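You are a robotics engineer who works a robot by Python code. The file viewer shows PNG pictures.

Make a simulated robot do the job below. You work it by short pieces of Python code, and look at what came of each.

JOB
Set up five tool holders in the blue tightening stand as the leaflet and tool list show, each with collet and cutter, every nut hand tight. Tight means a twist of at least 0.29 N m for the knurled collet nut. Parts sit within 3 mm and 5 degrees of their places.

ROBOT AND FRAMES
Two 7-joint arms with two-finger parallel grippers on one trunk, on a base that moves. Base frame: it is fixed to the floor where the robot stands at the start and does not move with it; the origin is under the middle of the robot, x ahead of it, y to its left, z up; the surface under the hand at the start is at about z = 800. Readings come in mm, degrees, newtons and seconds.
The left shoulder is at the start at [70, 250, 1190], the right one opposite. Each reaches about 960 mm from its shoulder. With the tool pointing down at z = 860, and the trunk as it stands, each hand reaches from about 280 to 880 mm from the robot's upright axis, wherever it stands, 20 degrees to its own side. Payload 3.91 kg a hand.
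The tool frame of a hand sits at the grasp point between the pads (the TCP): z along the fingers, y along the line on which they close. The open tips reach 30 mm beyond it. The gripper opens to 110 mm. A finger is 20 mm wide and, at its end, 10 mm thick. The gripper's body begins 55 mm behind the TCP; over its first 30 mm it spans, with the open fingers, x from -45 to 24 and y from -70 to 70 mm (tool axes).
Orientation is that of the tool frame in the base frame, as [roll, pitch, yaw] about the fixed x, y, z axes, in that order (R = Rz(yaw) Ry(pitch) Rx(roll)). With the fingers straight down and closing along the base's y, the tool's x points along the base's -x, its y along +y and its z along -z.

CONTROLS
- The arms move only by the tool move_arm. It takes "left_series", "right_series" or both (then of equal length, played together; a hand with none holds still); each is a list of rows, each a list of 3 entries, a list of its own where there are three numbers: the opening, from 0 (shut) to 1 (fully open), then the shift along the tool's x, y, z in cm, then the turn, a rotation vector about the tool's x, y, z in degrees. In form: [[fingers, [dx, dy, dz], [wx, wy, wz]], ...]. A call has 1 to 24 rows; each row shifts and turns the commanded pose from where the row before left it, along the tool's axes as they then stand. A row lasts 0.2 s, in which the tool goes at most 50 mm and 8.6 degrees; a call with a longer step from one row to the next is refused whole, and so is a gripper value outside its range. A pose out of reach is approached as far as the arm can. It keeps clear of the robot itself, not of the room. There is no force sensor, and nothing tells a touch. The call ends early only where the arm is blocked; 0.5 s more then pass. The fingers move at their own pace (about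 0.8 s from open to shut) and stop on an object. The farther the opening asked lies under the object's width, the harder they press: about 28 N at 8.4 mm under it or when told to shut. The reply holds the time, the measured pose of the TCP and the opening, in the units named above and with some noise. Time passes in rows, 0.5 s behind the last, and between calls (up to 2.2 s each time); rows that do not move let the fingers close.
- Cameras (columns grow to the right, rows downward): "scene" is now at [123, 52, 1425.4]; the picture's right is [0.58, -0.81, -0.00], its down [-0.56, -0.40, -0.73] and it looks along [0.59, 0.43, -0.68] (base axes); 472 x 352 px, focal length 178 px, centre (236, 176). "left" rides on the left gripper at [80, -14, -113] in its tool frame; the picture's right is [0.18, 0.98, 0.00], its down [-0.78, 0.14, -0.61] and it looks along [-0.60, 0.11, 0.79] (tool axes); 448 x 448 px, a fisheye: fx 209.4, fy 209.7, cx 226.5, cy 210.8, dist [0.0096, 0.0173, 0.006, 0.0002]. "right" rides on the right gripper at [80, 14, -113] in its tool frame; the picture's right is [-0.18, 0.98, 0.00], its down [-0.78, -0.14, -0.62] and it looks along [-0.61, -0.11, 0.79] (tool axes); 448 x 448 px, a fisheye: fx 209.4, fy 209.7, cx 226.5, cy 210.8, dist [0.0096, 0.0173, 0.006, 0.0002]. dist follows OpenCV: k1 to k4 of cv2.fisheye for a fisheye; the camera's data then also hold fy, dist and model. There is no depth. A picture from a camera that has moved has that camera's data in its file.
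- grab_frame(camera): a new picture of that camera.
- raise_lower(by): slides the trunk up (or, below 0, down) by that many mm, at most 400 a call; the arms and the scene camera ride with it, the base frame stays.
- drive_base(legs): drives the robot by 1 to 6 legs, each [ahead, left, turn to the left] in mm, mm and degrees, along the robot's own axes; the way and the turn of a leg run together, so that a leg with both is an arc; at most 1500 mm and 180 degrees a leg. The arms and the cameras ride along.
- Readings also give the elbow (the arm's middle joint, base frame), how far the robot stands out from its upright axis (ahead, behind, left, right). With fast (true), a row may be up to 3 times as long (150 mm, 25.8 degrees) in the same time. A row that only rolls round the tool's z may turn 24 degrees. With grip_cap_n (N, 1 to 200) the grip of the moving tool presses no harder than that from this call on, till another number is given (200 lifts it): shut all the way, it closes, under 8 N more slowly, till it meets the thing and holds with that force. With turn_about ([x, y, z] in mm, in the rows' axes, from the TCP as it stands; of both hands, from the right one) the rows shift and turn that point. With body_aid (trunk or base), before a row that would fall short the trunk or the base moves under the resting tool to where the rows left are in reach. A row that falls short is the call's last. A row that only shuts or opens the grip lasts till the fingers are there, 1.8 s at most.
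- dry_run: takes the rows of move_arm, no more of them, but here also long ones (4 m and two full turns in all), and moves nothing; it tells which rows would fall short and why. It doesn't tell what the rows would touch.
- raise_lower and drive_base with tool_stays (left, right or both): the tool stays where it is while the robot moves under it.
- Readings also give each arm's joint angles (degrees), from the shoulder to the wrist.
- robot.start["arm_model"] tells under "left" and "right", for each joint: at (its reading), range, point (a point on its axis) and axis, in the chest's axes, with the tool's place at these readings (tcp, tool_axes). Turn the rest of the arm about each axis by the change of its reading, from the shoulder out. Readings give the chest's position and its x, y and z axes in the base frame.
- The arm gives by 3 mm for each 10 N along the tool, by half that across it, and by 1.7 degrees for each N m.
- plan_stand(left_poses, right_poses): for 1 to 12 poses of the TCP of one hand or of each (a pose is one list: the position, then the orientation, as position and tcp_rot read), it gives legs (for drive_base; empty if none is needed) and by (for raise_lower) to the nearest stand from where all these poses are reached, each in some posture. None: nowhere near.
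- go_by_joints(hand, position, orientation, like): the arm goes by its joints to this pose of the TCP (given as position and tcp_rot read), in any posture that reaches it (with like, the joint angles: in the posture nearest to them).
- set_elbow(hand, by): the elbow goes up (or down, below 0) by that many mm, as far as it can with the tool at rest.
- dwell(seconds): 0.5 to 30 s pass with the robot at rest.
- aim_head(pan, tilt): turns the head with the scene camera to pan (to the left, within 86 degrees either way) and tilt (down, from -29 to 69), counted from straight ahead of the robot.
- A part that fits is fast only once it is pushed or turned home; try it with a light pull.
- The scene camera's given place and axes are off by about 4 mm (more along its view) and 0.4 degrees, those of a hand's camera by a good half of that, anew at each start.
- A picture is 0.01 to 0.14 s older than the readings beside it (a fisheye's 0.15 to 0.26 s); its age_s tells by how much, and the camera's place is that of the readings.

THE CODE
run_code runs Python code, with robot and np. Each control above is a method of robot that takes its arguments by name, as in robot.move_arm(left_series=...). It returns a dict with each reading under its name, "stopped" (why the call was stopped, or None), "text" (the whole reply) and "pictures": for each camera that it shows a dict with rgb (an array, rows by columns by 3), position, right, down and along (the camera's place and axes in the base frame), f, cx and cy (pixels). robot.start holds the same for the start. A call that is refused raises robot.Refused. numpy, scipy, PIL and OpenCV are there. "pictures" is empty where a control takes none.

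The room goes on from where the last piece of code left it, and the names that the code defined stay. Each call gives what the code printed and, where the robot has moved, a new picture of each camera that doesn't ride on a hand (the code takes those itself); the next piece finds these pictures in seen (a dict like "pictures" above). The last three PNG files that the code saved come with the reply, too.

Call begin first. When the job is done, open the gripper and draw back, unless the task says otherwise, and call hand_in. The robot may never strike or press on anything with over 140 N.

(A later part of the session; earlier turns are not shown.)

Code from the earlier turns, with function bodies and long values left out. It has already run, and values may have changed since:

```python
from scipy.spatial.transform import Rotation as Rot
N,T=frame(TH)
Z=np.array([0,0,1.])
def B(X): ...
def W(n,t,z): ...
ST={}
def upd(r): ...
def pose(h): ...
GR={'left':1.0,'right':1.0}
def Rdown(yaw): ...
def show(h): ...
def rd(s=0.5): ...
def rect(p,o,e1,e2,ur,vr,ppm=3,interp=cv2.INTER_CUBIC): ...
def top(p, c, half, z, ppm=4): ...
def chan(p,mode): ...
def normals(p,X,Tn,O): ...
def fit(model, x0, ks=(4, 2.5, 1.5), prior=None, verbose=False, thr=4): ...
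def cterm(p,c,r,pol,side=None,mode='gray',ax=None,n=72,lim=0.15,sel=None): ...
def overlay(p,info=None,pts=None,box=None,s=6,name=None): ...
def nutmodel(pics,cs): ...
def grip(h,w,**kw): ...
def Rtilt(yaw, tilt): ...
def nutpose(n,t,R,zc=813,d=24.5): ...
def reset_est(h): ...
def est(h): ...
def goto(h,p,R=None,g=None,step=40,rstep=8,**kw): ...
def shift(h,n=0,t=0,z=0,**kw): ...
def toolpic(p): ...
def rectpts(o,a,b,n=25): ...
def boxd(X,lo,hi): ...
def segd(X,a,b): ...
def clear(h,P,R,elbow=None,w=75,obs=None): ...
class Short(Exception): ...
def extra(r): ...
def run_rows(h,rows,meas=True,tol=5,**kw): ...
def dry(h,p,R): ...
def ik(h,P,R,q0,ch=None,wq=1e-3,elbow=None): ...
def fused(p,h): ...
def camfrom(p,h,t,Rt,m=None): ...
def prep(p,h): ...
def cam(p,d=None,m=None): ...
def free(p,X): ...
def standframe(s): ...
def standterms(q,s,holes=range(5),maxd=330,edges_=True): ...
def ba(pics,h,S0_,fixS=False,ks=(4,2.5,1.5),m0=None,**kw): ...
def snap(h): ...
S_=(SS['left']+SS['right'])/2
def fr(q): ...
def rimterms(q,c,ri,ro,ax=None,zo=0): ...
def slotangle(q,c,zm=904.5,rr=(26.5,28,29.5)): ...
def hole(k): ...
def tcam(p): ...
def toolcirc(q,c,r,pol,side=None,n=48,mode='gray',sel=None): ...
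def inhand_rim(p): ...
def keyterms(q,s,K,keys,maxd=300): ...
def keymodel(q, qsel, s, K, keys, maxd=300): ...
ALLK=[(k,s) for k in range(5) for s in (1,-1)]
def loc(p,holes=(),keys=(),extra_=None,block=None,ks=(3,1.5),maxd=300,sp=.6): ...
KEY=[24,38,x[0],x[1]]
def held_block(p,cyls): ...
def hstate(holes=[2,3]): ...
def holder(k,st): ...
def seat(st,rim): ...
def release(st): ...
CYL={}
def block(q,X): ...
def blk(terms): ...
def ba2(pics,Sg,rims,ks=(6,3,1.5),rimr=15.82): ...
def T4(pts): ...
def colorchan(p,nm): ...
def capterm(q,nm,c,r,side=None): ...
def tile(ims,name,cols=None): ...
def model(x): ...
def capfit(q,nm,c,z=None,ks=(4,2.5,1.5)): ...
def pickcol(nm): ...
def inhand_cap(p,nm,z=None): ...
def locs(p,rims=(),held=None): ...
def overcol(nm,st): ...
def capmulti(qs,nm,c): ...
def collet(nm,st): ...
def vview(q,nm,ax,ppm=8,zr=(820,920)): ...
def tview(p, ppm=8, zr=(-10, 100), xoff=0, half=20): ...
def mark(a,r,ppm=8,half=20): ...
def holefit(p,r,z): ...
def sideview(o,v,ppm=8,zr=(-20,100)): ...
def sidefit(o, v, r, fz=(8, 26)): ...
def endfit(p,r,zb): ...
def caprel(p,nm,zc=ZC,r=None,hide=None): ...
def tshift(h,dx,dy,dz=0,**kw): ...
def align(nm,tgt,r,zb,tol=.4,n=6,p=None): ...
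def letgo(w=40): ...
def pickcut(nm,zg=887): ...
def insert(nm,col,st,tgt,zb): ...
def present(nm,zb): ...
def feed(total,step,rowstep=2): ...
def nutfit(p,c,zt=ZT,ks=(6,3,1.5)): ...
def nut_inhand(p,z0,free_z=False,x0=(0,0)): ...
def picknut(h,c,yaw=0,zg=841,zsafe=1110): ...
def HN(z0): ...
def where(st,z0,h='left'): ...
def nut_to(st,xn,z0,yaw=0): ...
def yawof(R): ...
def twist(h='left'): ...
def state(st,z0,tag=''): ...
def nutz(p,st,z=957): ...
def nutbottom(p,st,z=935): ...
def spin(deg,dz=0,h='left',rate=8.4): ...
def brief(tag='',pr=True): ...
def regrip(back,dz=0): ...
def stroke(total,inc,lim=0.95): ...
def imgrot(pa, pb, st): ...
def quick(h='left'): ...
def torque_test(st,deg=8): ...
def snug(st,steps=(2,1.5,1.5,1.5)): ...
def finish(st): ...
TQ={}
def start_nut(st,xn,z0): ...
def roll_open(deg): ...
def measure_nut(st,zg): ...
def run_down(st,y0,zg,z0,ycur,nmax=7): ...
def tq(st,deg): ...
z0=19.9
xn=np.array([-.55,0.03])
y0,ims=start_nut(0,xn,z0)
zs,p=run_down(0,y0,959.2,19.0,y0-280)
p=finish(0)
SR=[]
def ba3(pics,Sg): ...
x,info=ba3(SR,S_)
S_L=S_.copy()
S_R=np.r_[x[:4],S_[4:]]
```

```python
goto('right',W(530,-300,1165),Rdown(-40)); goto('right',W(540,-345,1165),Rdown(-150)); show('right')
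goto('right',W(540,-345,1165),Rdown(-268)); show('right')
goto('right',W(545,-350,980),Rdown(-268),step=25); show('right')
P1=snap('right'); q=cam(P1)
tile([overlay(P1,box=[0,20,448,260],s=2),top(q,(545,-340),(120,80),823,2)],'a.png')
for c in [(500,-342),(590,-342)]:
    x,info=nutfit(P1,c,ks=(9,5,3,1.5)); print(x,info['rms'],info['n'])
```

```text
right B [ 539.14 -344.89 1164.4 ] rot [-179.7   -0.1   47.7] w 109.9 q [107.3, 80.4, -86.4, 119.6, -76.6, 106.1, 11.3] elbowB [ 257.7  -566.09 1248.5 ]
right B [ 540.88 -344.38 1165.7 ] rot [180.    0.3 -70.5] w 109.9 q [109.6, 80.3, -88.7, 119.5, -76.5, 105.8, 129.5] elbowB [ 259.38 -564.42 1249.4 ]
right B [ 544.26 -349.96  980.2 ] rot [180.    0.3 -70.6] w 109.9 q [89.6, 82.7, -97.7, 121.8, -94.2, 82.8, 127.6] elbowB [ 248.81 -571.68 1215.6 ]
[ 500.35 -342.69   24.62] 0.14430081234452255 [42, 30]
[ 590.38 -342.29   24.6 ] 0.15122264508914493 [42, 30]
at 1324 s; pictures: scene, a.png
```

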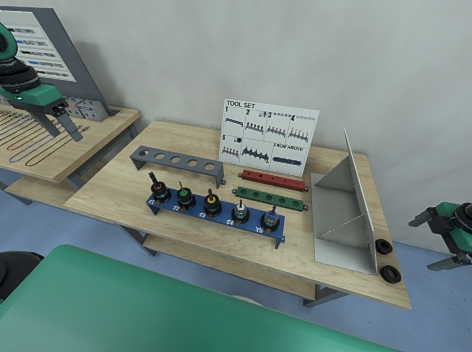

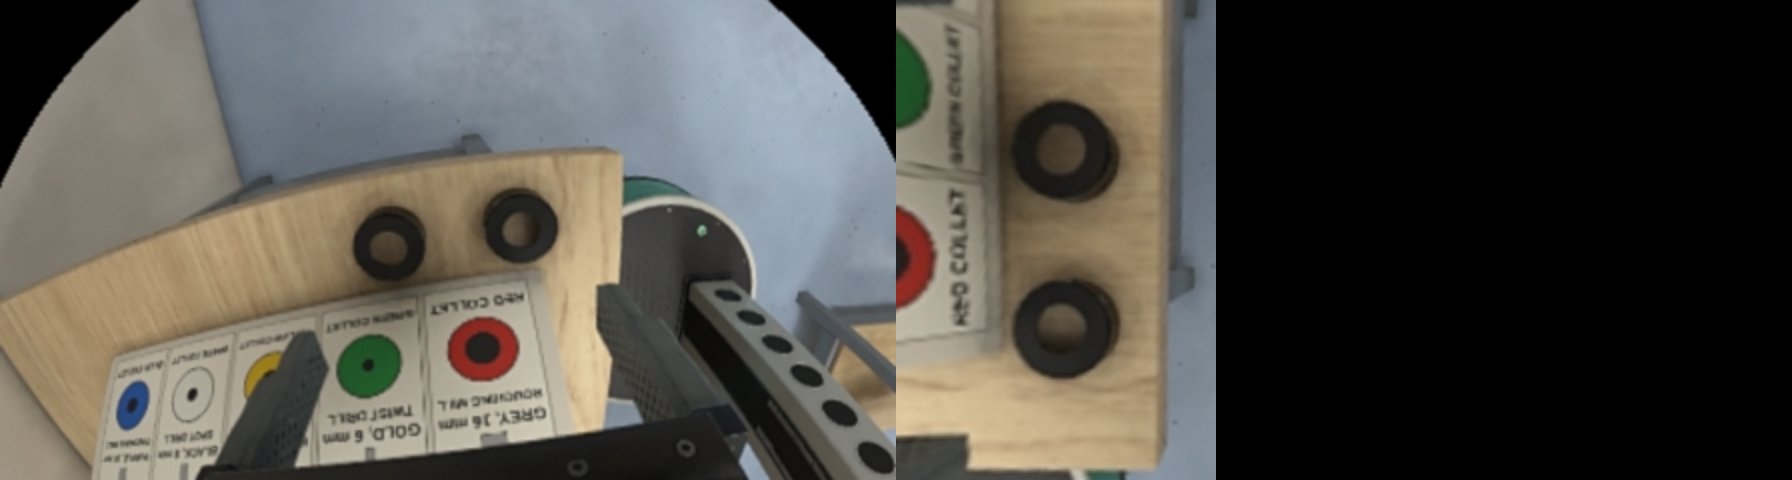

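```python
H='right'; S_=S_R.copy(); DZ=S_R[3]-S_L[3]
def feed(total,step,rowstep=2):
    out=[]
    for i in range(int(np.ceil(total/step-1e-6))):
        shift(H,z=-min(step,total-i*step),step=rowstep,meas=False); p=snap(H)
        lag=B(p['F'][0]-p['est'][0]); out.append(p); print(f'  cmd z {B(p["est"][0])[2]:.1f} lag {lag} rot {ST[H+"_tcp_rot"]}')
        if lag[2]>2.2: print('  resisted'); return out,False
    return out,True
def q7(): return ST[H+'_joint angles'][6]
def spin(deg,rate=8.4):
    n=int(np.ceil(abs(deg)/rate)); return run_rows(H,[[GR[H],[0,0,0],[0,0,deg/n]] for i in range(n)],meas=False)
def roll_open(deg):
    if abs(deg)<.5: return
    n=int(np.ceil(abs(deg)/20)); run_rows(H,[[GR[H],[0,0,0],[0,0,deg/n]]]*n,meas=False)
def stroke(total,inc,lim=3):
    done=0; zs=[]; tw=[]
    while done<total-1e-6:
        d=min(inc,total-done); spin(d); done+=d; zs.append(round(float(B(pose(H)[0])[2]),1)); tw.append(round(float(twist(H)[2]),1))
        if tw[-1]>lim: break
    print('z',zs,'twist',tw); return done,False
def state(st,z0,tag=''):
    p=snap(H); t,Rt=locs(p,[],HN(z0)); c=Rt.T@(W(*hole(st),947)-t); e=p['est']
    lagF=np.degrees(Rot.from_matrix(p['F'][1].T@e[1]).as_rotvec())
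    print(f"{tag} yaw {yawof(e[1]):.0f} q7 {q7()} w {ST[H+'_grip_width']} cmdz {B(e[0])[2]:.1f} zF {B(p['F'][0])[2]:.2f} zV {B(t)[2]:.2f} nose {c[:2]} lagXY {B(t-e[0])[:2]} lagrot {lagF} n {p['info']['n']} elbow {B(np.array(ST[H+'_elbow']))}")
    return p
def nut_to(st,xn,z0):
    R=Rdown(0); c=W(*hole(st),0)-R@np.r_[xn,0]
    goto(H,c+1110*Z,R); goto(H,c+1058*Z,R,step=15)
    p,t,c=where(st,z0,H); print('tcp',t,'nose in tool',c,p['d'],p['info']['rms'],p['info']['n']); d=c[:2]-xn; assert np.abs(d).max()<4
    tshift(H,*d*.8); shift(H,z=956+DZ+z0+22.5+4-t[2],step=8)
    ims=[overlay(p,p['info'],box=[150,70,310,240],s=4)]
    for i in range(4):
        p,t,c=where(st,z0,H); d=c[:2]-xn; print('tcp',t,'nose in tool',c,p['d'],p['info']['rms'],p['info']['n'])
        if np.hypot(*d)<.6: break
        tshift(H,*d*.75)
    return ims+[overlay(p,p['info'],box=[150,70,310,240],s=4)]
def start_nut(st,xn,z0):
    ims=nut_to(st,xn,z0)
    zc=961.2+DZ+z0; e=B(est(H)[0])[2]
    ps,ok=feed(e-zc-3,(e-zc-3)/3)
    assert ok,'resisted early'
    p2,ok=feed(5,2.5); s0=state(st,z0,'on thread')
    y0=q7()+150
    spin(-y0); s1=state(st,z0,'back')
    shift(H,z=-0.8,meas=False)
    stroke(280,35); s2=state(st,z0,'cw')
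    shift(H,z=3.5,step=2,meas=False); s3=state(st,z0,'pull'); shift(H,z=-3.5,step=2,meas=False)
    return y0,ims+[overlay(p,box=[150,70,310,240],s=4) for p in (s0,s1,s2,s3)]
def measure_nut(st,zg):
    p=snap(H); t,Rt=locs(p,[],[(26,15,45)]); p['mask']=prep(dict(p),H)['mask']; z=nutz(p,st,zg+DZ)[0][0]-DZ
    return p,z,B(t)
def run_down(st,y0,zg,z0,ycur,nmax=7):
    zs=[]
    for k in range(nmax):
        grip(H,66); roll_open(ycur)
        p,z,t=measure_nut(st,zg); zs.append(round(float(z),2)); d=hole(st)-t[:2]; print(f'nut top {z:.2f} tcp {t} d {d}')
        if len(zs)>1 and zs[-2]-zs[-1]<0.6 and z<955.2 and k>=5: return zs,p
        assert abs(z-zg)<2.5 and np.abs(d).max()<3
        shift(H,n=.6*d[0],t=.6*d[1],z=z+DZ+z0-.5-t[2],meas=False)
        roll_open(-y0); w=grip(H,0); assert 47<w<51
        done,_=stroke(280,70 if z>955.7 else 35); ycur=y0-done; zg=max(z-1.17,954.3)
    grip(H,66); roll_open(ycur)
    return zs,p
def tq(st,deg):
    grip(H,0); spin(deg); t1=twist(H)[2]
    b=snap(H); t2=twist(H)[2]
    grip(H,60); c=snap(H); t3=twist(H)[2]
    rb,db=imgrot(c,b,st)
    print(f'turn {deg}: read {t1:.1f} {t2:.1f} open {t3:.1f} | pictures: steady lag {-rb:.2f} deg -> {-rb/1.7:.2f} N m',db); return -rb/1.7
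def finish(st):
    grip(H,66); roll_open(yawof(est(H)[1])); p,z,t=measure_nut(st,954.5); print('nut top',z)
    shift(H,z=1110-B(est(H)[0])[2],step=20); CYL[st].append((27,930,957)); return p
ZT=823.4
xn,z0,ims=picknut('right',(500.35,-342.7),yaw=-268,zg=840,zsafe=960); show('right'); tile(ims,'a.png')
```

```text
nut [ 499.71 -342.42   24.48] 0.20023272444365753 [43, 29] d [ 0.49 -0.91]
  in hand [-0.02 -0.16] 17.40689110717051 0.31823522990647773 [19, 19]
  held 49.7 [-0.38 -0.07] 0.2724674133890427
  lifted [-0.46 -0.2 ] 0.26429190609049924 free z [-0.68 -0.2  17.82]
right B [ 500.29 -344.07  871.5 ] rot [179.8  -0.2 -70.6] w 49.7 q [77.7, 83.0, -105.0, 124.0, -107.4, 68.9, 132.8] elbowB [ 243.97 -568.06 1202.  ]
at 1333 s; pictures: scene, a.png
```

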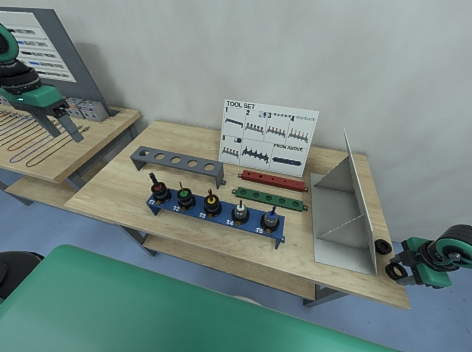

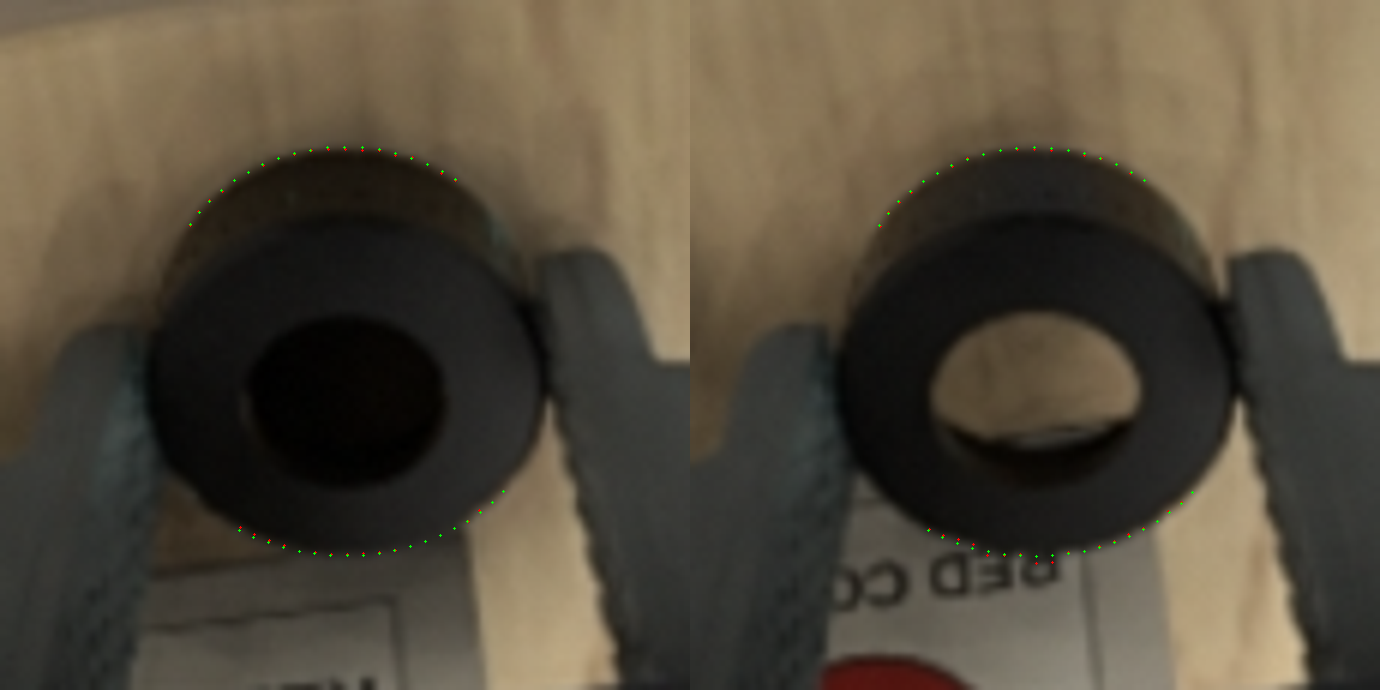

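```python
def carry_over():
    goto(H,W(520,-350,1000),Rdown(-268),step=30); goto(H,W(540,-345,1165),Rdown(-268)); goto(H,W(540,-330,1165),Rdown(-160)); goto(H,W(540,-250,1165),Rdown(-50)); goto(H,W(535,20,1165),Rdown(0)); show(H)
carry_over(); z0=17.6; xn=np.array([-.55,-.15])
y0,ims=start_nut(3,xn,z0); tile(ims,'a.png',3); print(y0)
```

```text
right B [ 534.11   21.9  1166.2 ] rot [-179.7    0.1 -162.6] w 49.7 q [100.0, 28.0, -78.3, 118.8, -74.4, 100.0, -86.5] elbowB [ 535.01 -341.38 1286.6 ]
tcp [ 530.37  160.14 1059.  ] nose in tool [ -0.36   0.8  112.01] [-0.57 -0.37  0.09 -0.03  0.07 -0.01] 0.12771659834503105 [28, 4]
tcp [530.67 161.61 999.8 ] nose in tool [ 0.21 -0.56 52.8 ] [ 0.24 -0.31 -0.71  0.05 -0.16  0.11] 0.18643754831125886 [66, 8]
tcp [530.37 161.14 999.49] nose in tool [-0.16 -0.08 52.49] [-0.44 -0.65  0.25  0.02 -0.03  0.04] 0.1544359668844368 [63, 8]
  cmd z 993.0 lag [ 0.5  -0.36 -0.04] rot [179.8, 0.0, -162.7]
  cmd z 986.9 lag [-0.43 -0.03  0.19] rot [179.8, 0.0, -162.7]
  cmd z 980.9 lag [0.79 0.13 0.66] rot [179.8, 0.0, -162.7]
  cmd z 978.4 lag [ 0.79  0.16 -0.59] rot [179.8, -0.1, -162.8]
  cmd z 975.9 lag [0.79 0.14 1.96] rot [179.8, 0.0, -162.8]
on thread yaw -0 q7 -79.6 w 49.6 cmdz 975.9 zF 977.84 zV 978.14 nose [-0.31 -0.47] lagXY [0.38 0.17] lagrot [ 0.05 -0.04 -0.04] n [68, 8] elbow [ 571.2 -210.3 1193.8]
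back yaw 70 q7 -149.8 w 49.4 cmdz 975.9 zF 976.31 zV 976.54 nose [0.54 0.39] lagXY [1.19 0.21] lagrot [-0.15 -0.1  -0.09] n [38, 4] elbow [ 574.04 -206.26 1204.2 ]
z [976.0, 975.8, 975.7, 975.9, 975.8, 975.0, 974.9, 974.7] twist [0.2, 0.4, 0.2, 0.4, 0.3, 0.2, 0.3, 0.2]
cw yaw 150 q7 128.6 w 49.4 cmdz 975.1 zF 975.49 zV 975.37 nose [0.22 0.43] lagXY [0.78 0.34] lagrot [ 0.25 -0.06  0.33] n [64, 6] elbow [ 569.47 -206.81 1146.6 ]
pull yaw 150 q7 128.5 w 49.4 cmdz 978.6 zF 975.55 zV 975.44 nose [-0.12  0.36] lagXY [1.04 0.11] lagrot [ 0.25 -0.04  0.42] n [64, 6] elbow [ 569.47 -206.81 1146.6 ]
70.4
at 1376 s; pictures: scene, a.png
```

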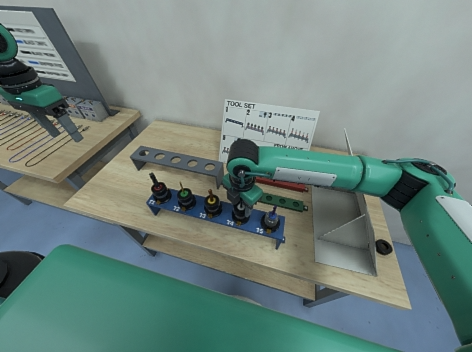

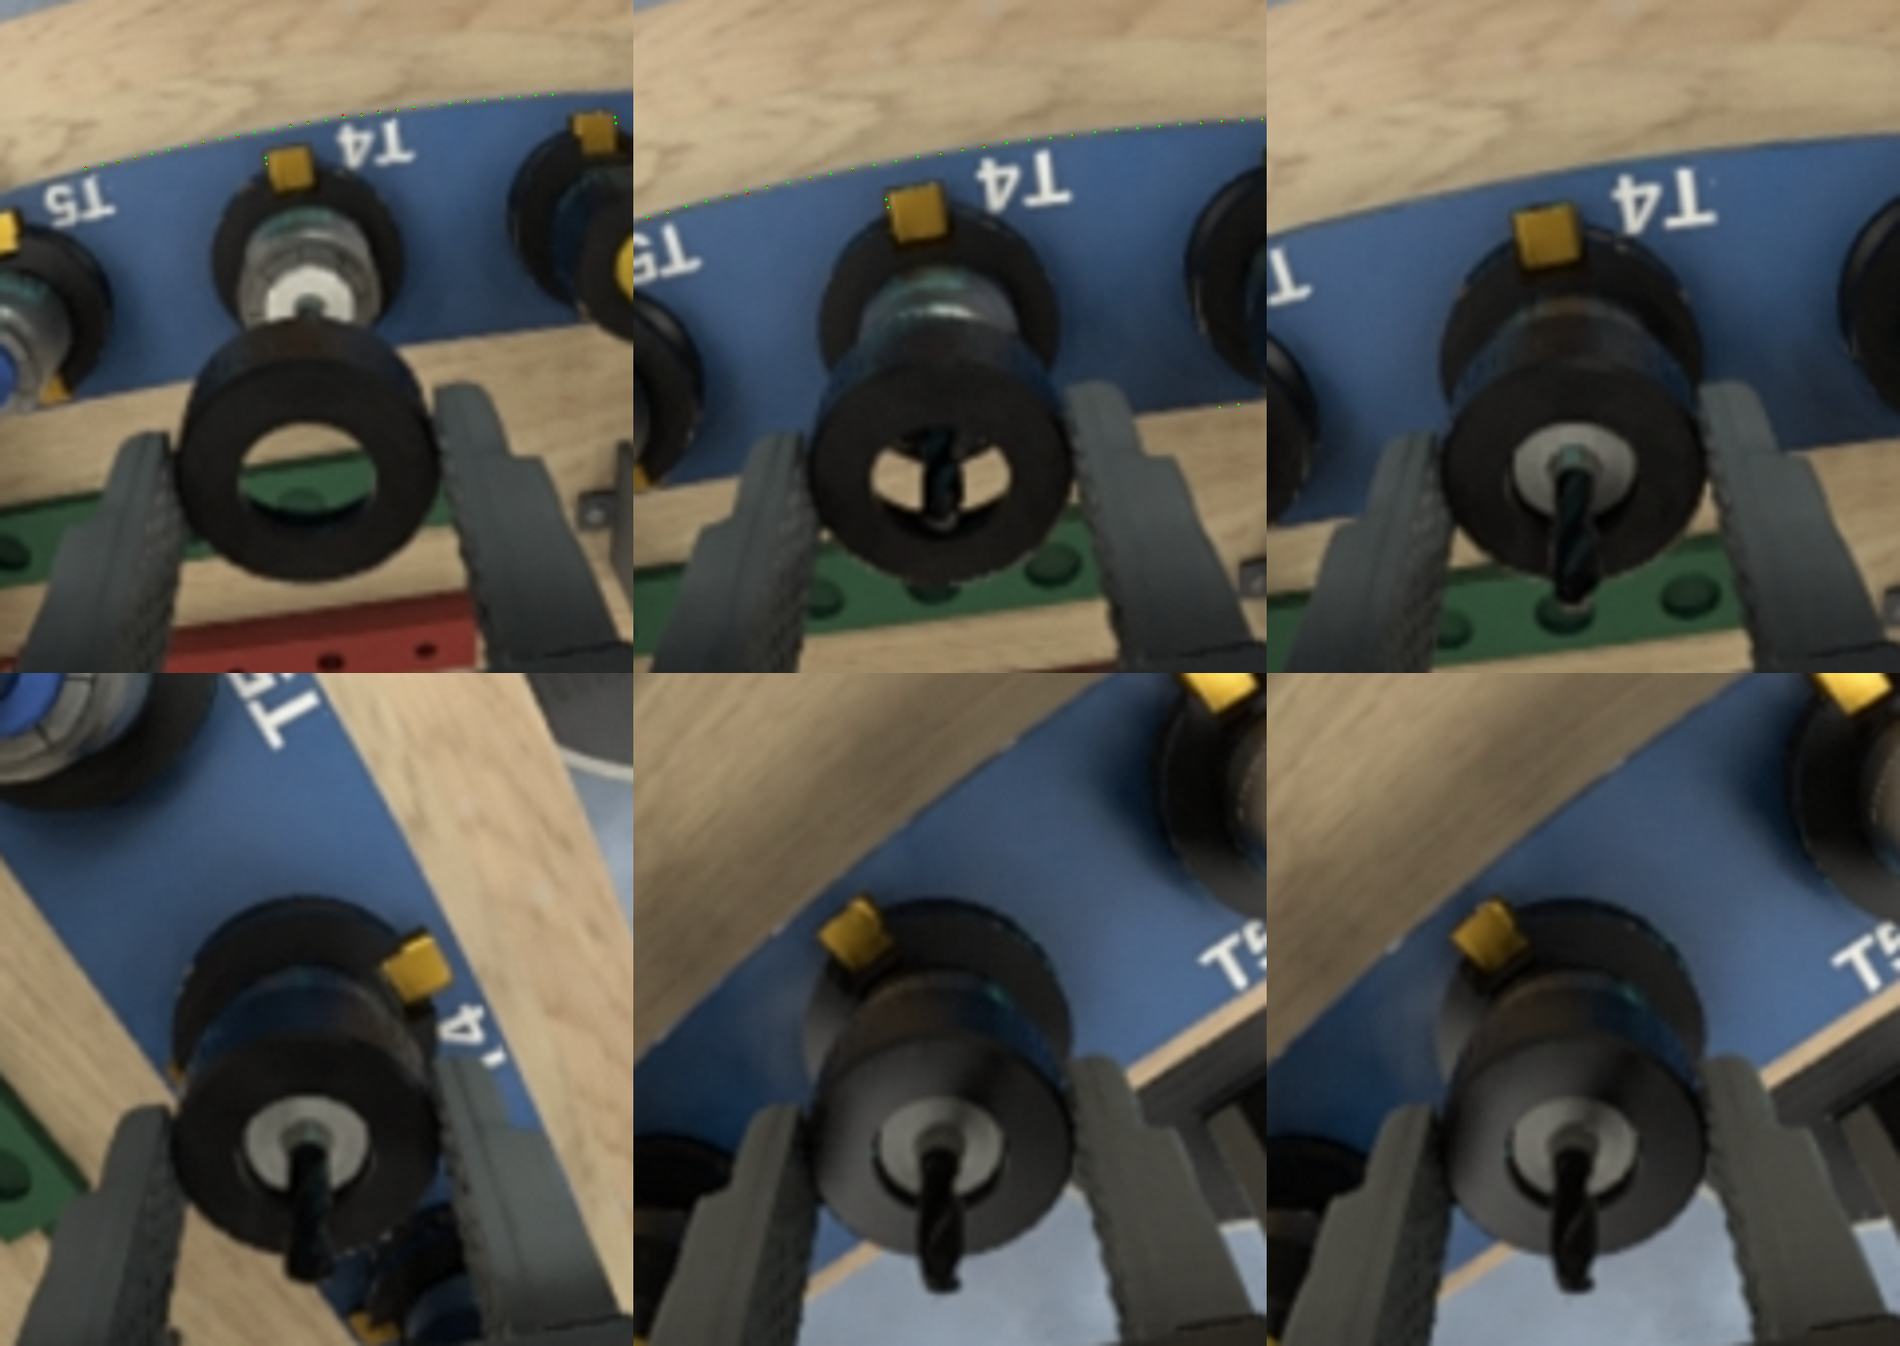

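```python
def elz(): return ST[H+'_elbow'][2]
def elbow_up(zmin=1250,to=1290):
    if elz()<zmin:
        r=upd(robot.set_elbow(hand=H,by=float(to-elz()))); print('  elbow',r['stopped'],extra(r),B(np.array(ST[H+'_elbow'])),'lag',B(pose(H)[0]-est(H)[0]),twist(H))
def stroke(total,inc,lim=3):
    done=0; zs=[]; tw=[]; el=[]
    while done<total-1e-6:
        d=min(inc,total-done); spin(d); done+=d; zs.append(round(float(B(pose(H)[0])[2]),1)); tw.append(round(float(twist(H)[2]),1)); el.append(round(elz()))
        if tw[-1]>lim or elz()<1175: break
    print('z',zs,'twist',tw,'elbow',el); return done,False
def run_down(st,zg,z0,ycur,nmax=8):
    zs=[]; tot=280
    for k in range(nmax):
        grip(H,68); elbow_up(); roll_open(ycur); elbow_up()
        p,z,t=measure_nut(st,zg); zs.append(round(float(z),2)); d=hole(st)-t[:2]; print(f'nut top {z:.2f} tcp {t} d {d} turned {tot}')
        if len(zs)>1 and zs[-2]-zs[-1]<0.6 and z<955.2 and tot>1600: return zs,p
        assert abs(z-zg)<2.5 and np.abs(d).max()<4
        shift(H,n=.6*d[0],t=.6*d[1],z=z+DZ+z0-.5-t[2],meas=False)
        y0=q7()+148; roll_open(-y0); w=grip(H,0); assert 47<w<51
        done,_=stroke(280,56 if z>955.7 else 35); ycur=y0-done; zg=max(z-done/240,954.3); tot+=done
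    grip(H,66); roll_open(ycur)
    return zs,p
zs,p=run_down(3,959.2,17.0,y0-280); print(zs)
roll_open(-20); TQ[3]=[tq(3,d) for d in (3,3,2,3,3)]
tile([overlay(p,box=[150,90,310,250],s=4)],'a.png')
```

```text
elbow None [] [ 568.57 -190.38 1282.8 ] lag [ 1.03 -1.44  0.28] [0.29 0.03 0.33]
nut top 959.43 tcp [530.6  162.22 975.43] d [-0.08 -1.  ] turned 280
z [974.7, 974.8, 974.6, 974.0, 973.7] twist [0.1, 0.1, 0.2, 0.1, 0.0] elbow [1257, 1265, 1269, 1275, 1281]
nut top 957.94 tcp [529.95 161.03 974.69] d [0.57 0.2 ] turned 560
z [973.4, 973.1, 973.2, 973.0, 972.8] twist [0.0, 0.2, 0.1, -0.1, 0.1] elbow [1257, 1261, 1265, 1269, 1280]
nut top 957.16 tcp [530.83 162.15 974.18] d [-0.3  -0.92] turned 840
z [973.7, 973.5, 973.2, 972.9, 972.7] twist [0.0, 0.4, 0.2, 0.0, 0.2] elbow [1254, 1258, 1263, 1268, 1276]
nut top 956.03 tcp [531.   161.79 972.37] d [-0.47 -0.57] turned 1120
z [970.8, 970.3, 970.1, 969.8, 970.0] twist [0.3, 0.4, 0.2, 0.1, 0.1] elbow [1256, 1258, 1263, 1270, 1271]
nut top 954.58 tcp [530.63 160.75 971.21] d [-0.1   0.48] turned 1400
z [971.0, 970.0, 970.2, 970.3, 970.6, 970.5, 970.7, 971.0] twist [0.3, 0.9, 0.7, 1.6, 0.6, 1.0, 0.7, 0.3] elbow [1253, 1259, 1260, 1265, 1265, 1265, 1274, 1274]
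nut top 954.32 tcp [530.36 160.7  970.72] d [0.17 0.52] turned 1680
[959.43, 957.94, 957.16, 956.03, 954.58, 954.32]
turn 3: read 0.5 0.5 open 0.0 | pictures: steady lag 0.51 deg -> 0.30 N m [ 0.38  0.79 -0.15]
turn 3: read 1.5 1.1 open 0.2 | pictures: steady lag 1.14 deg -> 0.67 N m [-0.49  0.28 -0.33]
turn 2: read 1.4 1.3 open 0.2 | pictures: steady lag 1.10 deg -> 0.65 N m [-0.33  0.42  0.75]
turn 3: read 1.5 1.2 open 0.1 | pictures: steady lag 1.09 deg -> 0.64 N m [-0.43  0.32 -0.22]
turn 3: read 1.0 0.8 open 0.3 | pictures: steady lag 0.54 deg -> 0.32 N m [-0.46  0.26 -0.19]
at 1477 s; pictures: scene, a.png
```

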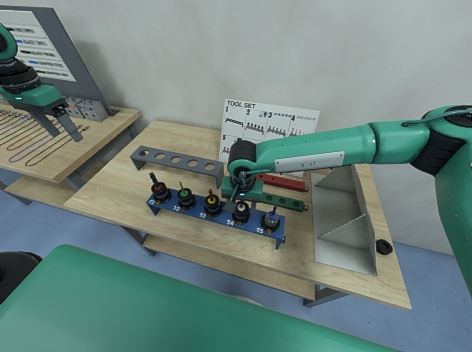

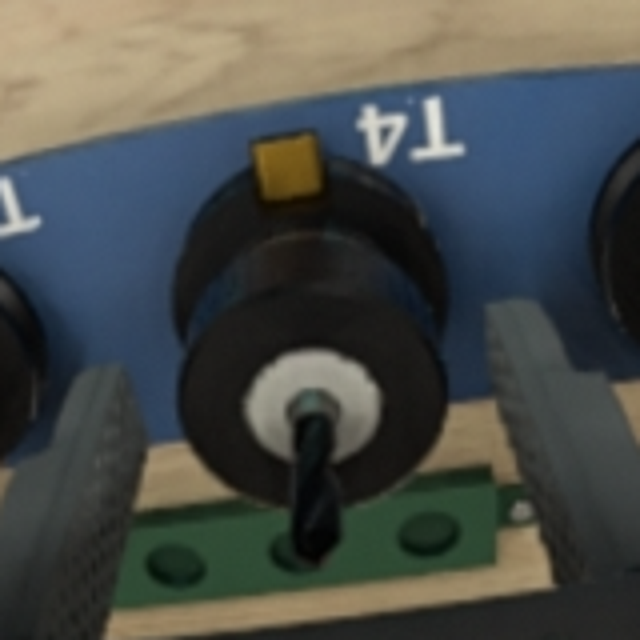

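```python
p=finish(3)
goto(H,W(535,20,1165),Rdown(0)); goto(H,W(540,-250,1165),Rdown(-50)); goto(H,W(560,-330,1165),Rdown(-160)); goto(H,W(570,-345,1165),Rdown(-268)); show(H)
xn,z0,ims=picknut('right',(590.4,-342.3),yaw=-268,zg=840,zsafe=1000); tile(ims,'a.png')
goto(H,W(580,-350,1000),Rdown(-268),step=30); goto(H,W(560,-345,1165),Rdown(-268)); goto(H,W(540,-330,1165),Rdown(-160)); goto(H,W(540,-250,1165),Rdown(-50)); goto(H,W(532,40,1165),Rdown(0)); show(H)
elbow_up(1400,1400); show(H)
```

```text
nut top 954.564179070683
right B [ 573.14 -344.49 1164.4 ] rot [179.8   0.1 -70.4] w 65.5 q [115.6, 76.6, -98.2, 114.9, -77.4, 102.5, 127.4] elbowB [ 277.38 -558.88 1270.  ]
nut [ 589.82 -342.26   24.47] 0.1444253760072589 [43, 29] d [-1.49 -1.83]
  in hand [-0.26  0.05] 15.521801144894766 0.7050512850279103 [19, 19]
  held 49.1 [-0.3   0.07] 0.7301517775353259
  lifted [-0.18 -0.05] 0.7429401002534777 free z [-1.33 -0.28 17.77]
right B [ 533.04   38.81 1166.2 ] rot [ 179.9    0.2 -162.5] w 49.1 q [105.2, 26.1, -84.6, 117.9, -72.7, 94.0, -86.5] elbowB [ 527.9  -330.33 1324.  ]
  elbow None [] [ 502.65 -331.28 1400.3 ] lag [-1.23  0.31 -0.07] [ 0.07  0.14 -0.1 ]
right B [ 531.09   39.95 1165.3 ] rot [ 179.9    0.2 -162.6] w 49.1 q [119.0, 25.5, -99.3, 117.9, -65.5, 81.5, -91.2] elbowB [ 502.65 -331.28 1400.3 ]
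at 1516 s; pictures: scene, a.png
```

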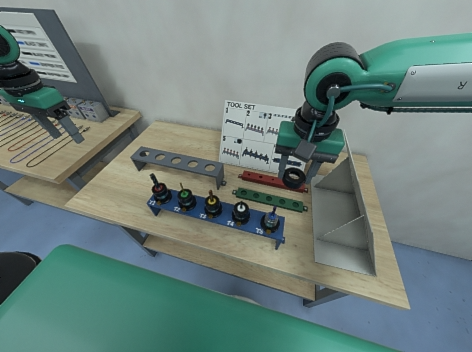

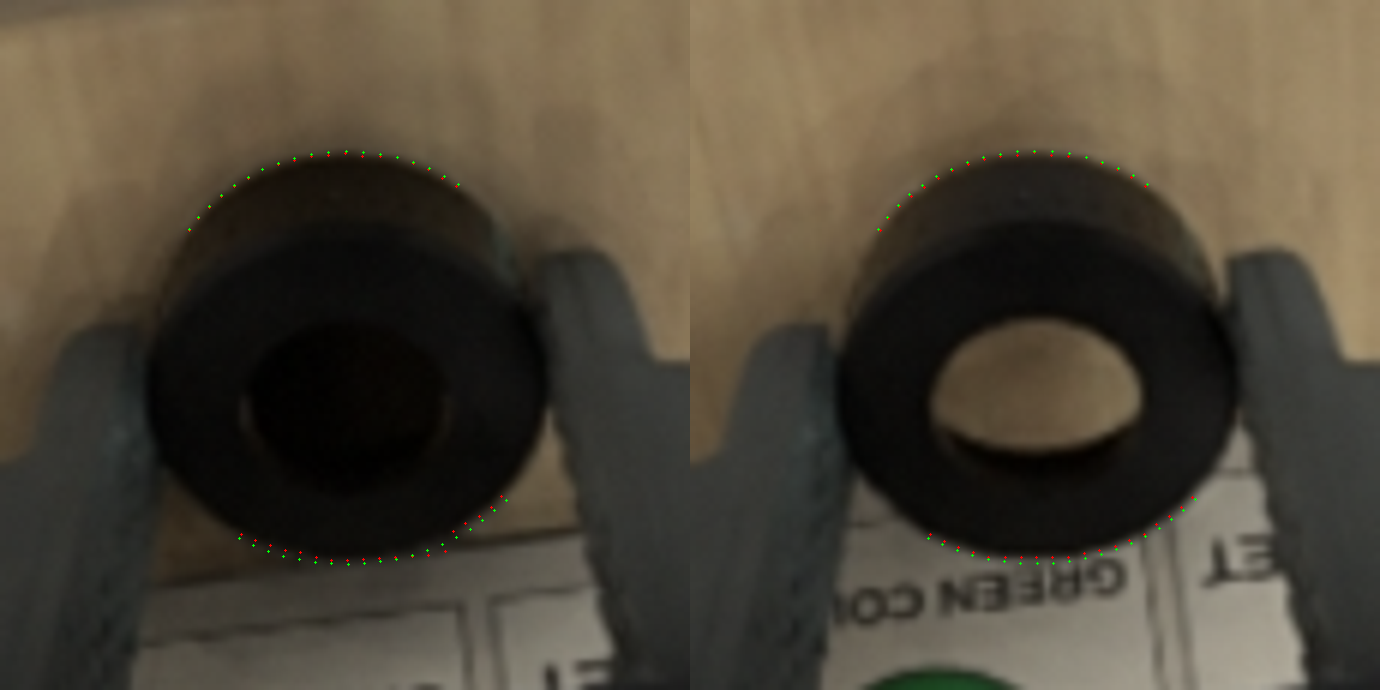

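```python
v=snap(H); xf,i2=nut_inhand(v,17,True); print(xf,i2['rms'])
z0=16.9; xn=nut_inhand(v,z0)[0]; print(xn)
y0,ims=start_nut(4,xn,z0); tile(ims,'a.png',3); print(y0,yawof(est(H)[1]))
```

```text
[-1.54 -0.32 18.  ] 0.13680296452857535
[-0.95 -0.2 ]
tcp [ 529.45   61.81 1057.31] nose in tool [  0.32  -0.65 110.31] [-0.78 -0.76 -0.78 -0.03  0.07 -0.11] 0.1682702545960318 [31, 4]
tcp [527.84  61.25 999.  ] nose in tool [-1.34 -0.14 52.  ] [-0.57 -0.58 -0.13  0.05 -0.02 -0.1 ] 0.14074460794355537 [51, 6]
  cmd z 992.7 lag [0.84 1.97 0.64] rot [179.9, 0.2, -162.6]
  cmd z 986.5 lag [0.51 1.15 0.17] rot [179.9, 0.2, -162.6]
  cmd z 980.2 lag [0.16 0.28 0.21] rot [-179.7, 0.4, -162.8]
  cmd z 977.7 lag [ 0.68  0.93 -0.33] rot [180.0, 0.4, -162.7]
  cmd z 975.2 lag [0.67 0.85 2.08] rot [180.0, 0.4, -162.7]
on thread yaw -0 q7 -81.6 w 49.1 cmdz 975.2 zF 977.30 zV 977.43 nose [-1.15 -0.29] lagXY [0.19 0.08] lagrot [ 0.05  0.23 -0.12] n [53, 6] elbow [ 549.84 -281.05 1312.  ]
back yaw 68 q7 -149.3 w 49.5 cmdz 975.2 zF 975.62 zV 975.49 nose [0.32 0.22] lagXY [1.85 0.28] lagrot [-0.08 -0.35 -0.83] n [17, 2] elbow [ 549.57 -282.22 1308.1 ]
z [974.5, 974.4, 974.2, 974.1, 974.0, 974.0, 973.8, 973.7] twist [-0.2, -0.1, 0.3, 0.2, -0.1, 0.2, -0.1, 0.1] elbow [1311, 1313, 1313, 1319, 1321, 1325, 1334, 1340]
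cw yaw 148 q7 129.6 w 49.5 cmdz 974.4 zF 973.93 zV 973.83 nose [0.37 0.01] lagXY [1.11 0.22] lagrot [ 0.11 -0.26  0.12] n [36, 4] elbow [ 548.16 -263.74 1340.2 ]
pull yaw 148 q7 129.6 w 49.5 cmdz 977.9 zF 974.10 zV 974.03 nose [ 0.18 -0.54] lagXY [ 1.04 -0.35] lagrot [ 0.17 -0.16  0.13] n [36, 4] elbow [ 547.37 -269.26 1344.3 ]
68.4 148.351680130363
at 1546 s; pictures: scene, a.png
```

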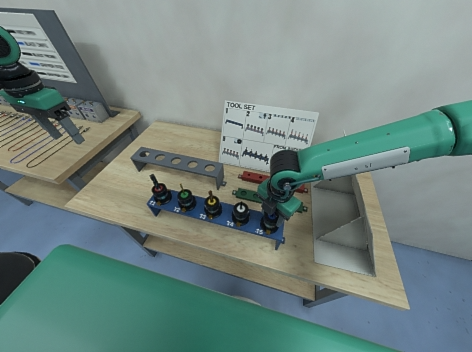

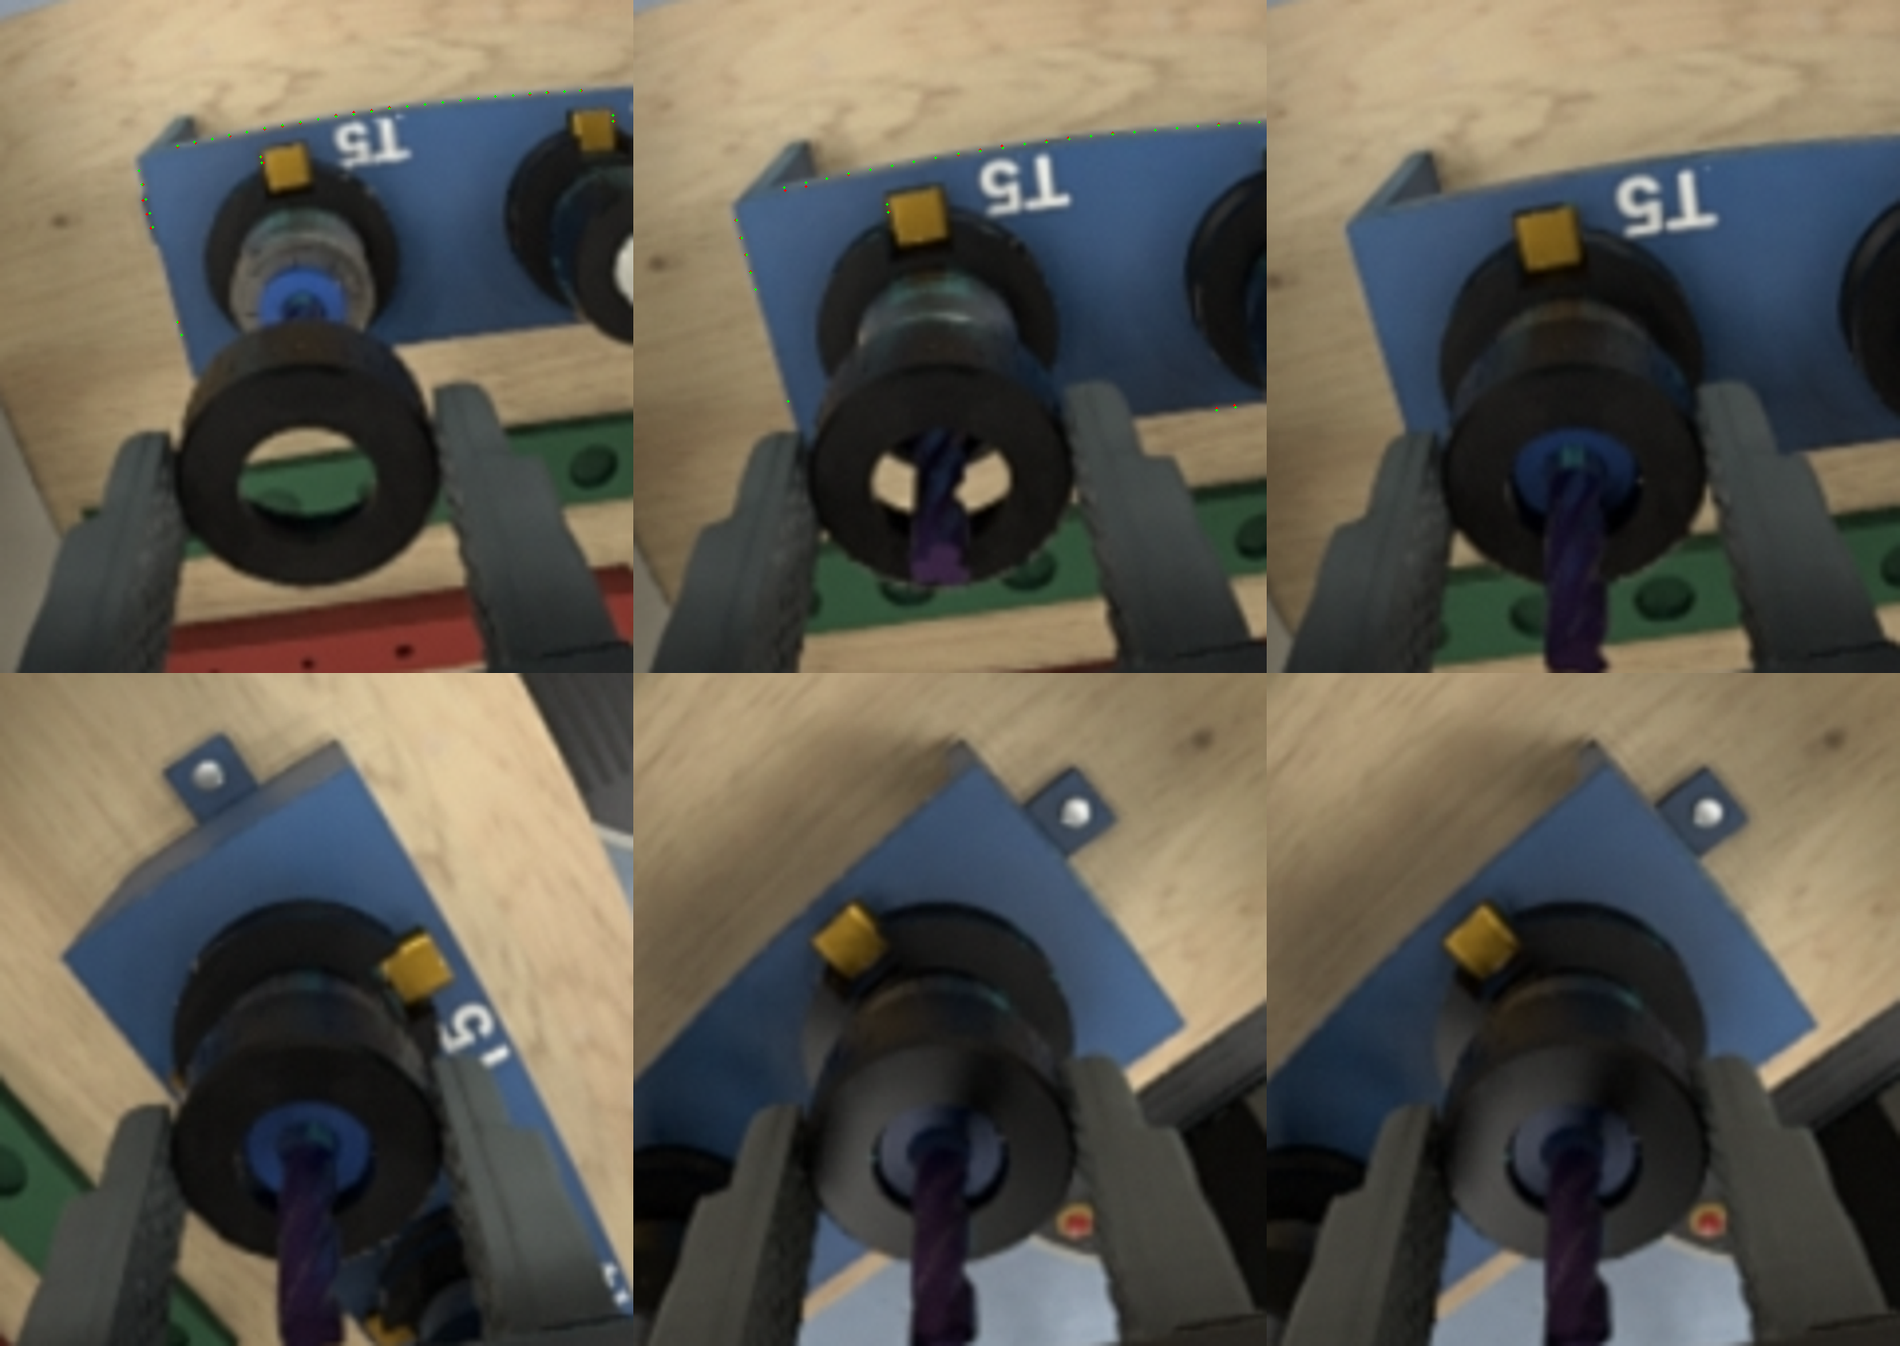

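```python
zs,p=run_down(4,959.2,16.5,y0-280); print(zs)
roll_open(-20); TQ[4]=[tq(4,d) for d in (3,3,2,3,3)]
p2=finish(4)
goto(H,W(520,-20,1190),Rdown(0)); goto(H,W(450,-280,1200),Rdown(-20)); show(H)
tile([overlay(p2,box=[150,90,310,250],s=4)],'a.png')
```

```text
nut top 958.45 tcp [527.87  62.24 973.68] d [ 1.53 -1.01] turned 280
z [971.4, 971.6, 971.4, 972.0, 971.8] twist [-0.1, 0.0, -0.2, -0.1, -0.4] elbow [1310, 1316, 1321, 1328, 1340]
nut top 957.67 tcp [527.86  60.67 974.15] d [1.54 0.57] turned 560
z [972.4, 972.2, 971.5, 971.3, 971.1] twist [0.1, 0.2, 0.0, -0.2, -0.1] elbow [1309, 1315, 1321, 1329, 1337]
nut top 957.06 tcp [530.16  61.42 972.37] d [-0.77 -0.19] turned 840
z [971.2, 971.4, 971.2, 971.2, 971.0] twist [-0.1, -0.2, 0.2, -0.1, 0.1] elbow [1308, 1316, 1317, 1330, 1337]
nut top 955.84 tcp [529.7   61.66 971.74] d [-0.3  -0.43] turned 1120
z [971.0, 970.2, 970.1, 969.8, 971.2] twist [-0.3, -0.2, 0.2, 0.1, -0.3] elbow [1310, 1310, 1316, 1323, 1331]
nut top 953.94 tcp [528.02  61.7  970.72] d [ 1.37 -0.46] turned 1400
z [969.1, 969.0, 968.8, 969.4, 970.1, 969.1, 969.0, 968.9] twist [0.2, 0.7, 0.5, 0.7, 1.1, 0.5, 0.5, 0.2] elbow [1306, 1307, 1309, 1312, 1318, 1321, 1323, 1335]
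nut top 954.34 tcp [529.41  60.35 969.69] d [-0.01  0.88] turned 1680
[958.45, 957.67, 957.06, 955.84, 953.94, 954.34]
turn 3: read 0.7 0.4 open 0.1 | pictures: steady lag 0.53 deg -> 0.31 N m [-0.75  0.68  0.57]
turn 3: read 0.3 0.3 open 0.2 | pictures: steady lag -0.02 deg -> -0.01 N m [0.07 1.17 0.74]
turn 2: read 1.1 0.8 open 0.1 | pictures: steady lag 0.84 deg -> 0.50 N m [-0.35  0.59 -0.29]
turn 3: read 0.8 0.7 open 0.2 | pictures: steady lag 0.61 deg -> 0.36 N m [-1.19  0.13 -0.49]
turn 3: read 0.8 0.5 open 0.0 | pictures: steady lag 0.57 deg -> 0.33 N m [-0.91  0.57  0.61]
nut top 954.2832352583752
right B [ 447.93 -280.69 1201.2 ] rot [-179.8    0.3  177.8] w 66.3 q [128.6, 81.2, -97.6, 134.8, -64.0, 107.0, -102.8] elbowB [ 240.9  -565.51 1277.7 ]
at 1655 s; pictures: scene, a.png
```

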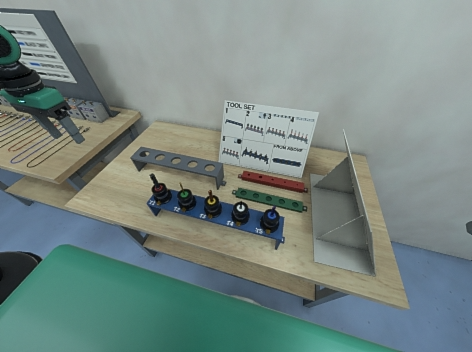

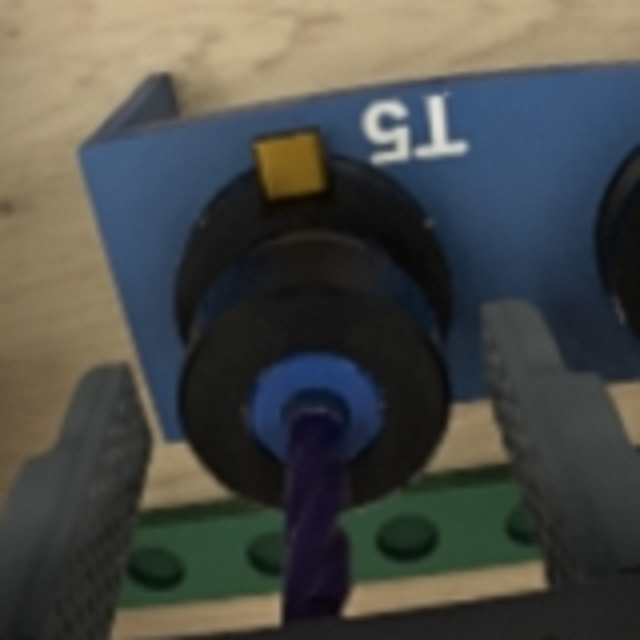

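```python
H='left'; S_=S_L.copy(); DZ=0; rd(); reset_est('left')
goto(H,W(*hole(0),1110),Rdown(0),g=68/110); goto(H,W(hole(0)[0]-.3,hole(0)[1],1065),Rdown(0),step=20); goto(H,W(hole(0)[0]-.3,hole(0)[1],985),Rdown(0),step=10)
p,z,t=measure_nut(0,954.4); d=hole(0)-t[:2]; print(z,t,d); assert np.abs(d).max()<4
shift(H,n=.8*d[0],t=.8*d[1],z=972.3-t[2],step=4); roll_open(-60)
grip(H,0); stroke(60,10)
TQ[0]+=[tq(0,d) for d in (2,3,2,3,2,2)]
p=finish(0)
```

```text
954.3614165199131 [532.52 461.39 984.56] [-0.02 -0.06]
z [971.0] twist [0.6] elbow [1172]
turn 2: read 0.5 0.5 open -0.1 | pictures: steady lag 0.58 deg -> 0.34 N m [-0.81  1.26 -0.29]
turn 3: read 1.3 1.0 open -0.1 | pictures: steady lag 1.13 deg -> 0.66 N m [-0.88 -0.24  0.8 ]
turn 2: read 0.9 0.8 open 0.3 | pictures: steady lag 0.58 deg -> 0.34 N m [-0.11  0.27 -0.15]
turn 3: read 1.0 0.9 open -0.1 | pictures: steady lag 1.02 deg -> 0.60 N m [-0.58  0.31 -0.23]
turn 2: read 0.9 0.4 open -0.0 | pictures: steady lag 0.48 deg -> 0.28 N m [-0.82 -0.23  0.01]
turn 2: read 0.6 0.6 open -0.1 | pictures: steady lag 0.50 deg -> 0.29 N m [-0.12  0.24  0.06]
nut top 955.4718829474689
at 1686 s; pictures: scene
```

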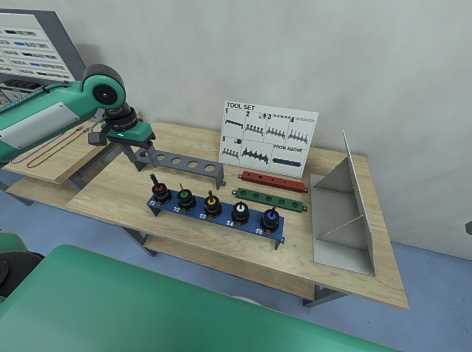

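```python
FV=[]
for (n,t,z,yaw,tl) in [(560,460,1075,0,0),(510,440,1075,0,15),(560,330,1075,0,0),(500,270,1075,0,22),(560,190,1075,0,0),(505,110,1075,0,15)]:
    goto('left',W(n,t,z),Rtilt(yaw,tl),g=1); FV.append(snap('left'))
x,info=ba3(FV,S_L); print(x[:4],info['rms'],info['n']); Sf=np.r_[x[:4],S_L[4:]]
QF=[cam(p,x[4+6*i:10+6*i]) for i,p in enumerate(FV)]
S_=Sf.copy()
LEN=dict(zip(range(5),['grey','gold','brown','black','purple']))
for k in range(5):
    c=hole(k); qs=[q for q in QF if abs(B(q['position'])[1]-c[1])<140]
    def m(y): return [cterm(q,W(c[0]+y[1],c[1]+y[2],y[0]-.7),24.8,1,'far',sel=fr(q),n=72) for q in qs]
    y,i2=fit(m,[954.4,0,0],ks=(3,2,1.5),prior=lambda y:y[1:]*.5); print('T',k+1,'nut top over plate',round(y[0]-Sf[3],2),'xy',y[1:],round(i2['rms'],2),len(qs))
tile([overlay(FV[3],box=[0,20,448,240],s=4)],'a.png')
# low view from the front
goto('left',W(470,262,1090),Rtilt(0,30)); print(dry('left',W(470,262,1010),Rtilt(0,45)))
```

```text
['left hand out of reach, approached as far as the arm can: row 3 (row 3: joint 4 at its end (1 is at the shoulder); short by 11.0 mm and 3.0 degrees)']
left B [ 509.35  277.58 1076.6 ] rot [ 179.9   19.2 -162.7] w 110.1 q [73.6, 53.3, -65.6, 144.0, 73.3, -103.1, 83.7] elbowB [ 414.89  635.45 1163.3 ]
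Traceback (most recent call last):
  File "code113", line 4, in <module>
    goto('left',W(n,t,z),Rtilt(yaw,tl),g=1); FV.append(snap('left'))
    ~~~~^^^^^^^^^^^^^^^^^^^^^^^^^^^^^^^^^^^
  File "code24", line 32, in goto
    return run_rows(h,rows,**kw)
  File "code27", line 17, in run_rows
    reset_est(h); show(h); raise Short(f"{r['stopped']} off by {B(dp)} {np.degrees(dr)}")
                           ^^^^^^^^^^^^^^^^^^^^^^^^^^^^^^^^^^^^^^^^^^^^^^^^^^^^^^^^^^^^^^
Short: None off by [9.35 7.58 1.6 ] [-0.03  2.8   0.19]
at 1693 s; pictures: scene
```

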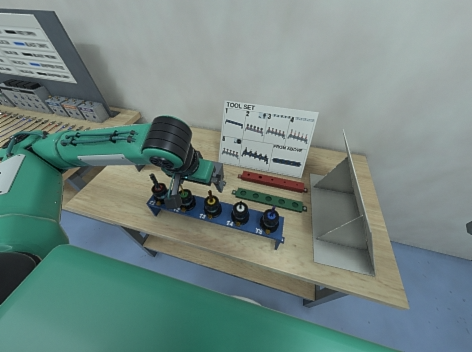

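```python
FV.append(snap('left'))
for (n,t,z,yaw,tl) in [(560,190,1080,0,0),(515,110,1080,0,12),(570,70,1080,0,0)]:
    goto('left',W(n,t,z),Rtilt(yaw,tl),g=1); FV.append(snap('left'))
x,info=ba3(FV,S_L); print(x[:4],info['rms'],info['n']); Sf=np.r_[x[:4],S_L[4:]]
QF=[cam(p,x[4+6*i:10+6*i]) for i,p in enumerate(FV)]
S_=Sf.copy()
for k in range(5):
    c=hole(k); qs=[q for q in QF if abs(B(q['position'])[1]-c[1])<140]
    def m(y): return [cterm(q,W(c[0]+y[1],c[1]+y[2],y[0]-.7),24.8,1,'far',sel=fr(q),n=72) for q in qs]
    y,i2=fit(m,[954.4,0,0],ks=(3,2,1.5),prior=lambda y:y[1:]*3); print('T',k+1,'nut top over plate',round(y[0]-Sf[3],2),'xy',y[1:],round(i2['rms'],2),len(qs))
tile([overlay(FV[3],box=[0,20,448,240],s=4)],'a.png')
ims=[]
for k,(i,L) in enumerate([(1,107.7),(3,102),(3,97.5),(5,77.5),(5,89.5)]):
    c=hole(k); a=rect(QF[i],W(c[0],c[1],0),-T,Z,(-40,40),(860,1040),4).copy(); v=int((1040-915.3-L)*4); a[v,:60]=(0,255,255); a[v,-60:]=(0,255,255); ims.append(a)
tile(ims,'b.png')
```

```text
[530.92 261.23  -0.57 896.23] 0.14625123522050854 [87, 6, 84, 8, 112, 10, 95, 12, 104, 8, 84, 8, 75, 8]
T 1 nut top over plate 58.78 xy [ 0.09 -0.1 ] 0.19 2
T 2 nut top over plate 58.77 xy [-0.76 -0.08] 0.23 4
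T 3 nut top over plate 58.67 xy [-0.68 -0.01] 0.28 3
T 4 nut top over plate 58.76 xy [-0.28  0.13] 0.29 4
T 5 nut top over plate 58.75 xy [0.36 0.22] 0.28 3
at 1698 s; pictures: scene, a.png, b.png
```

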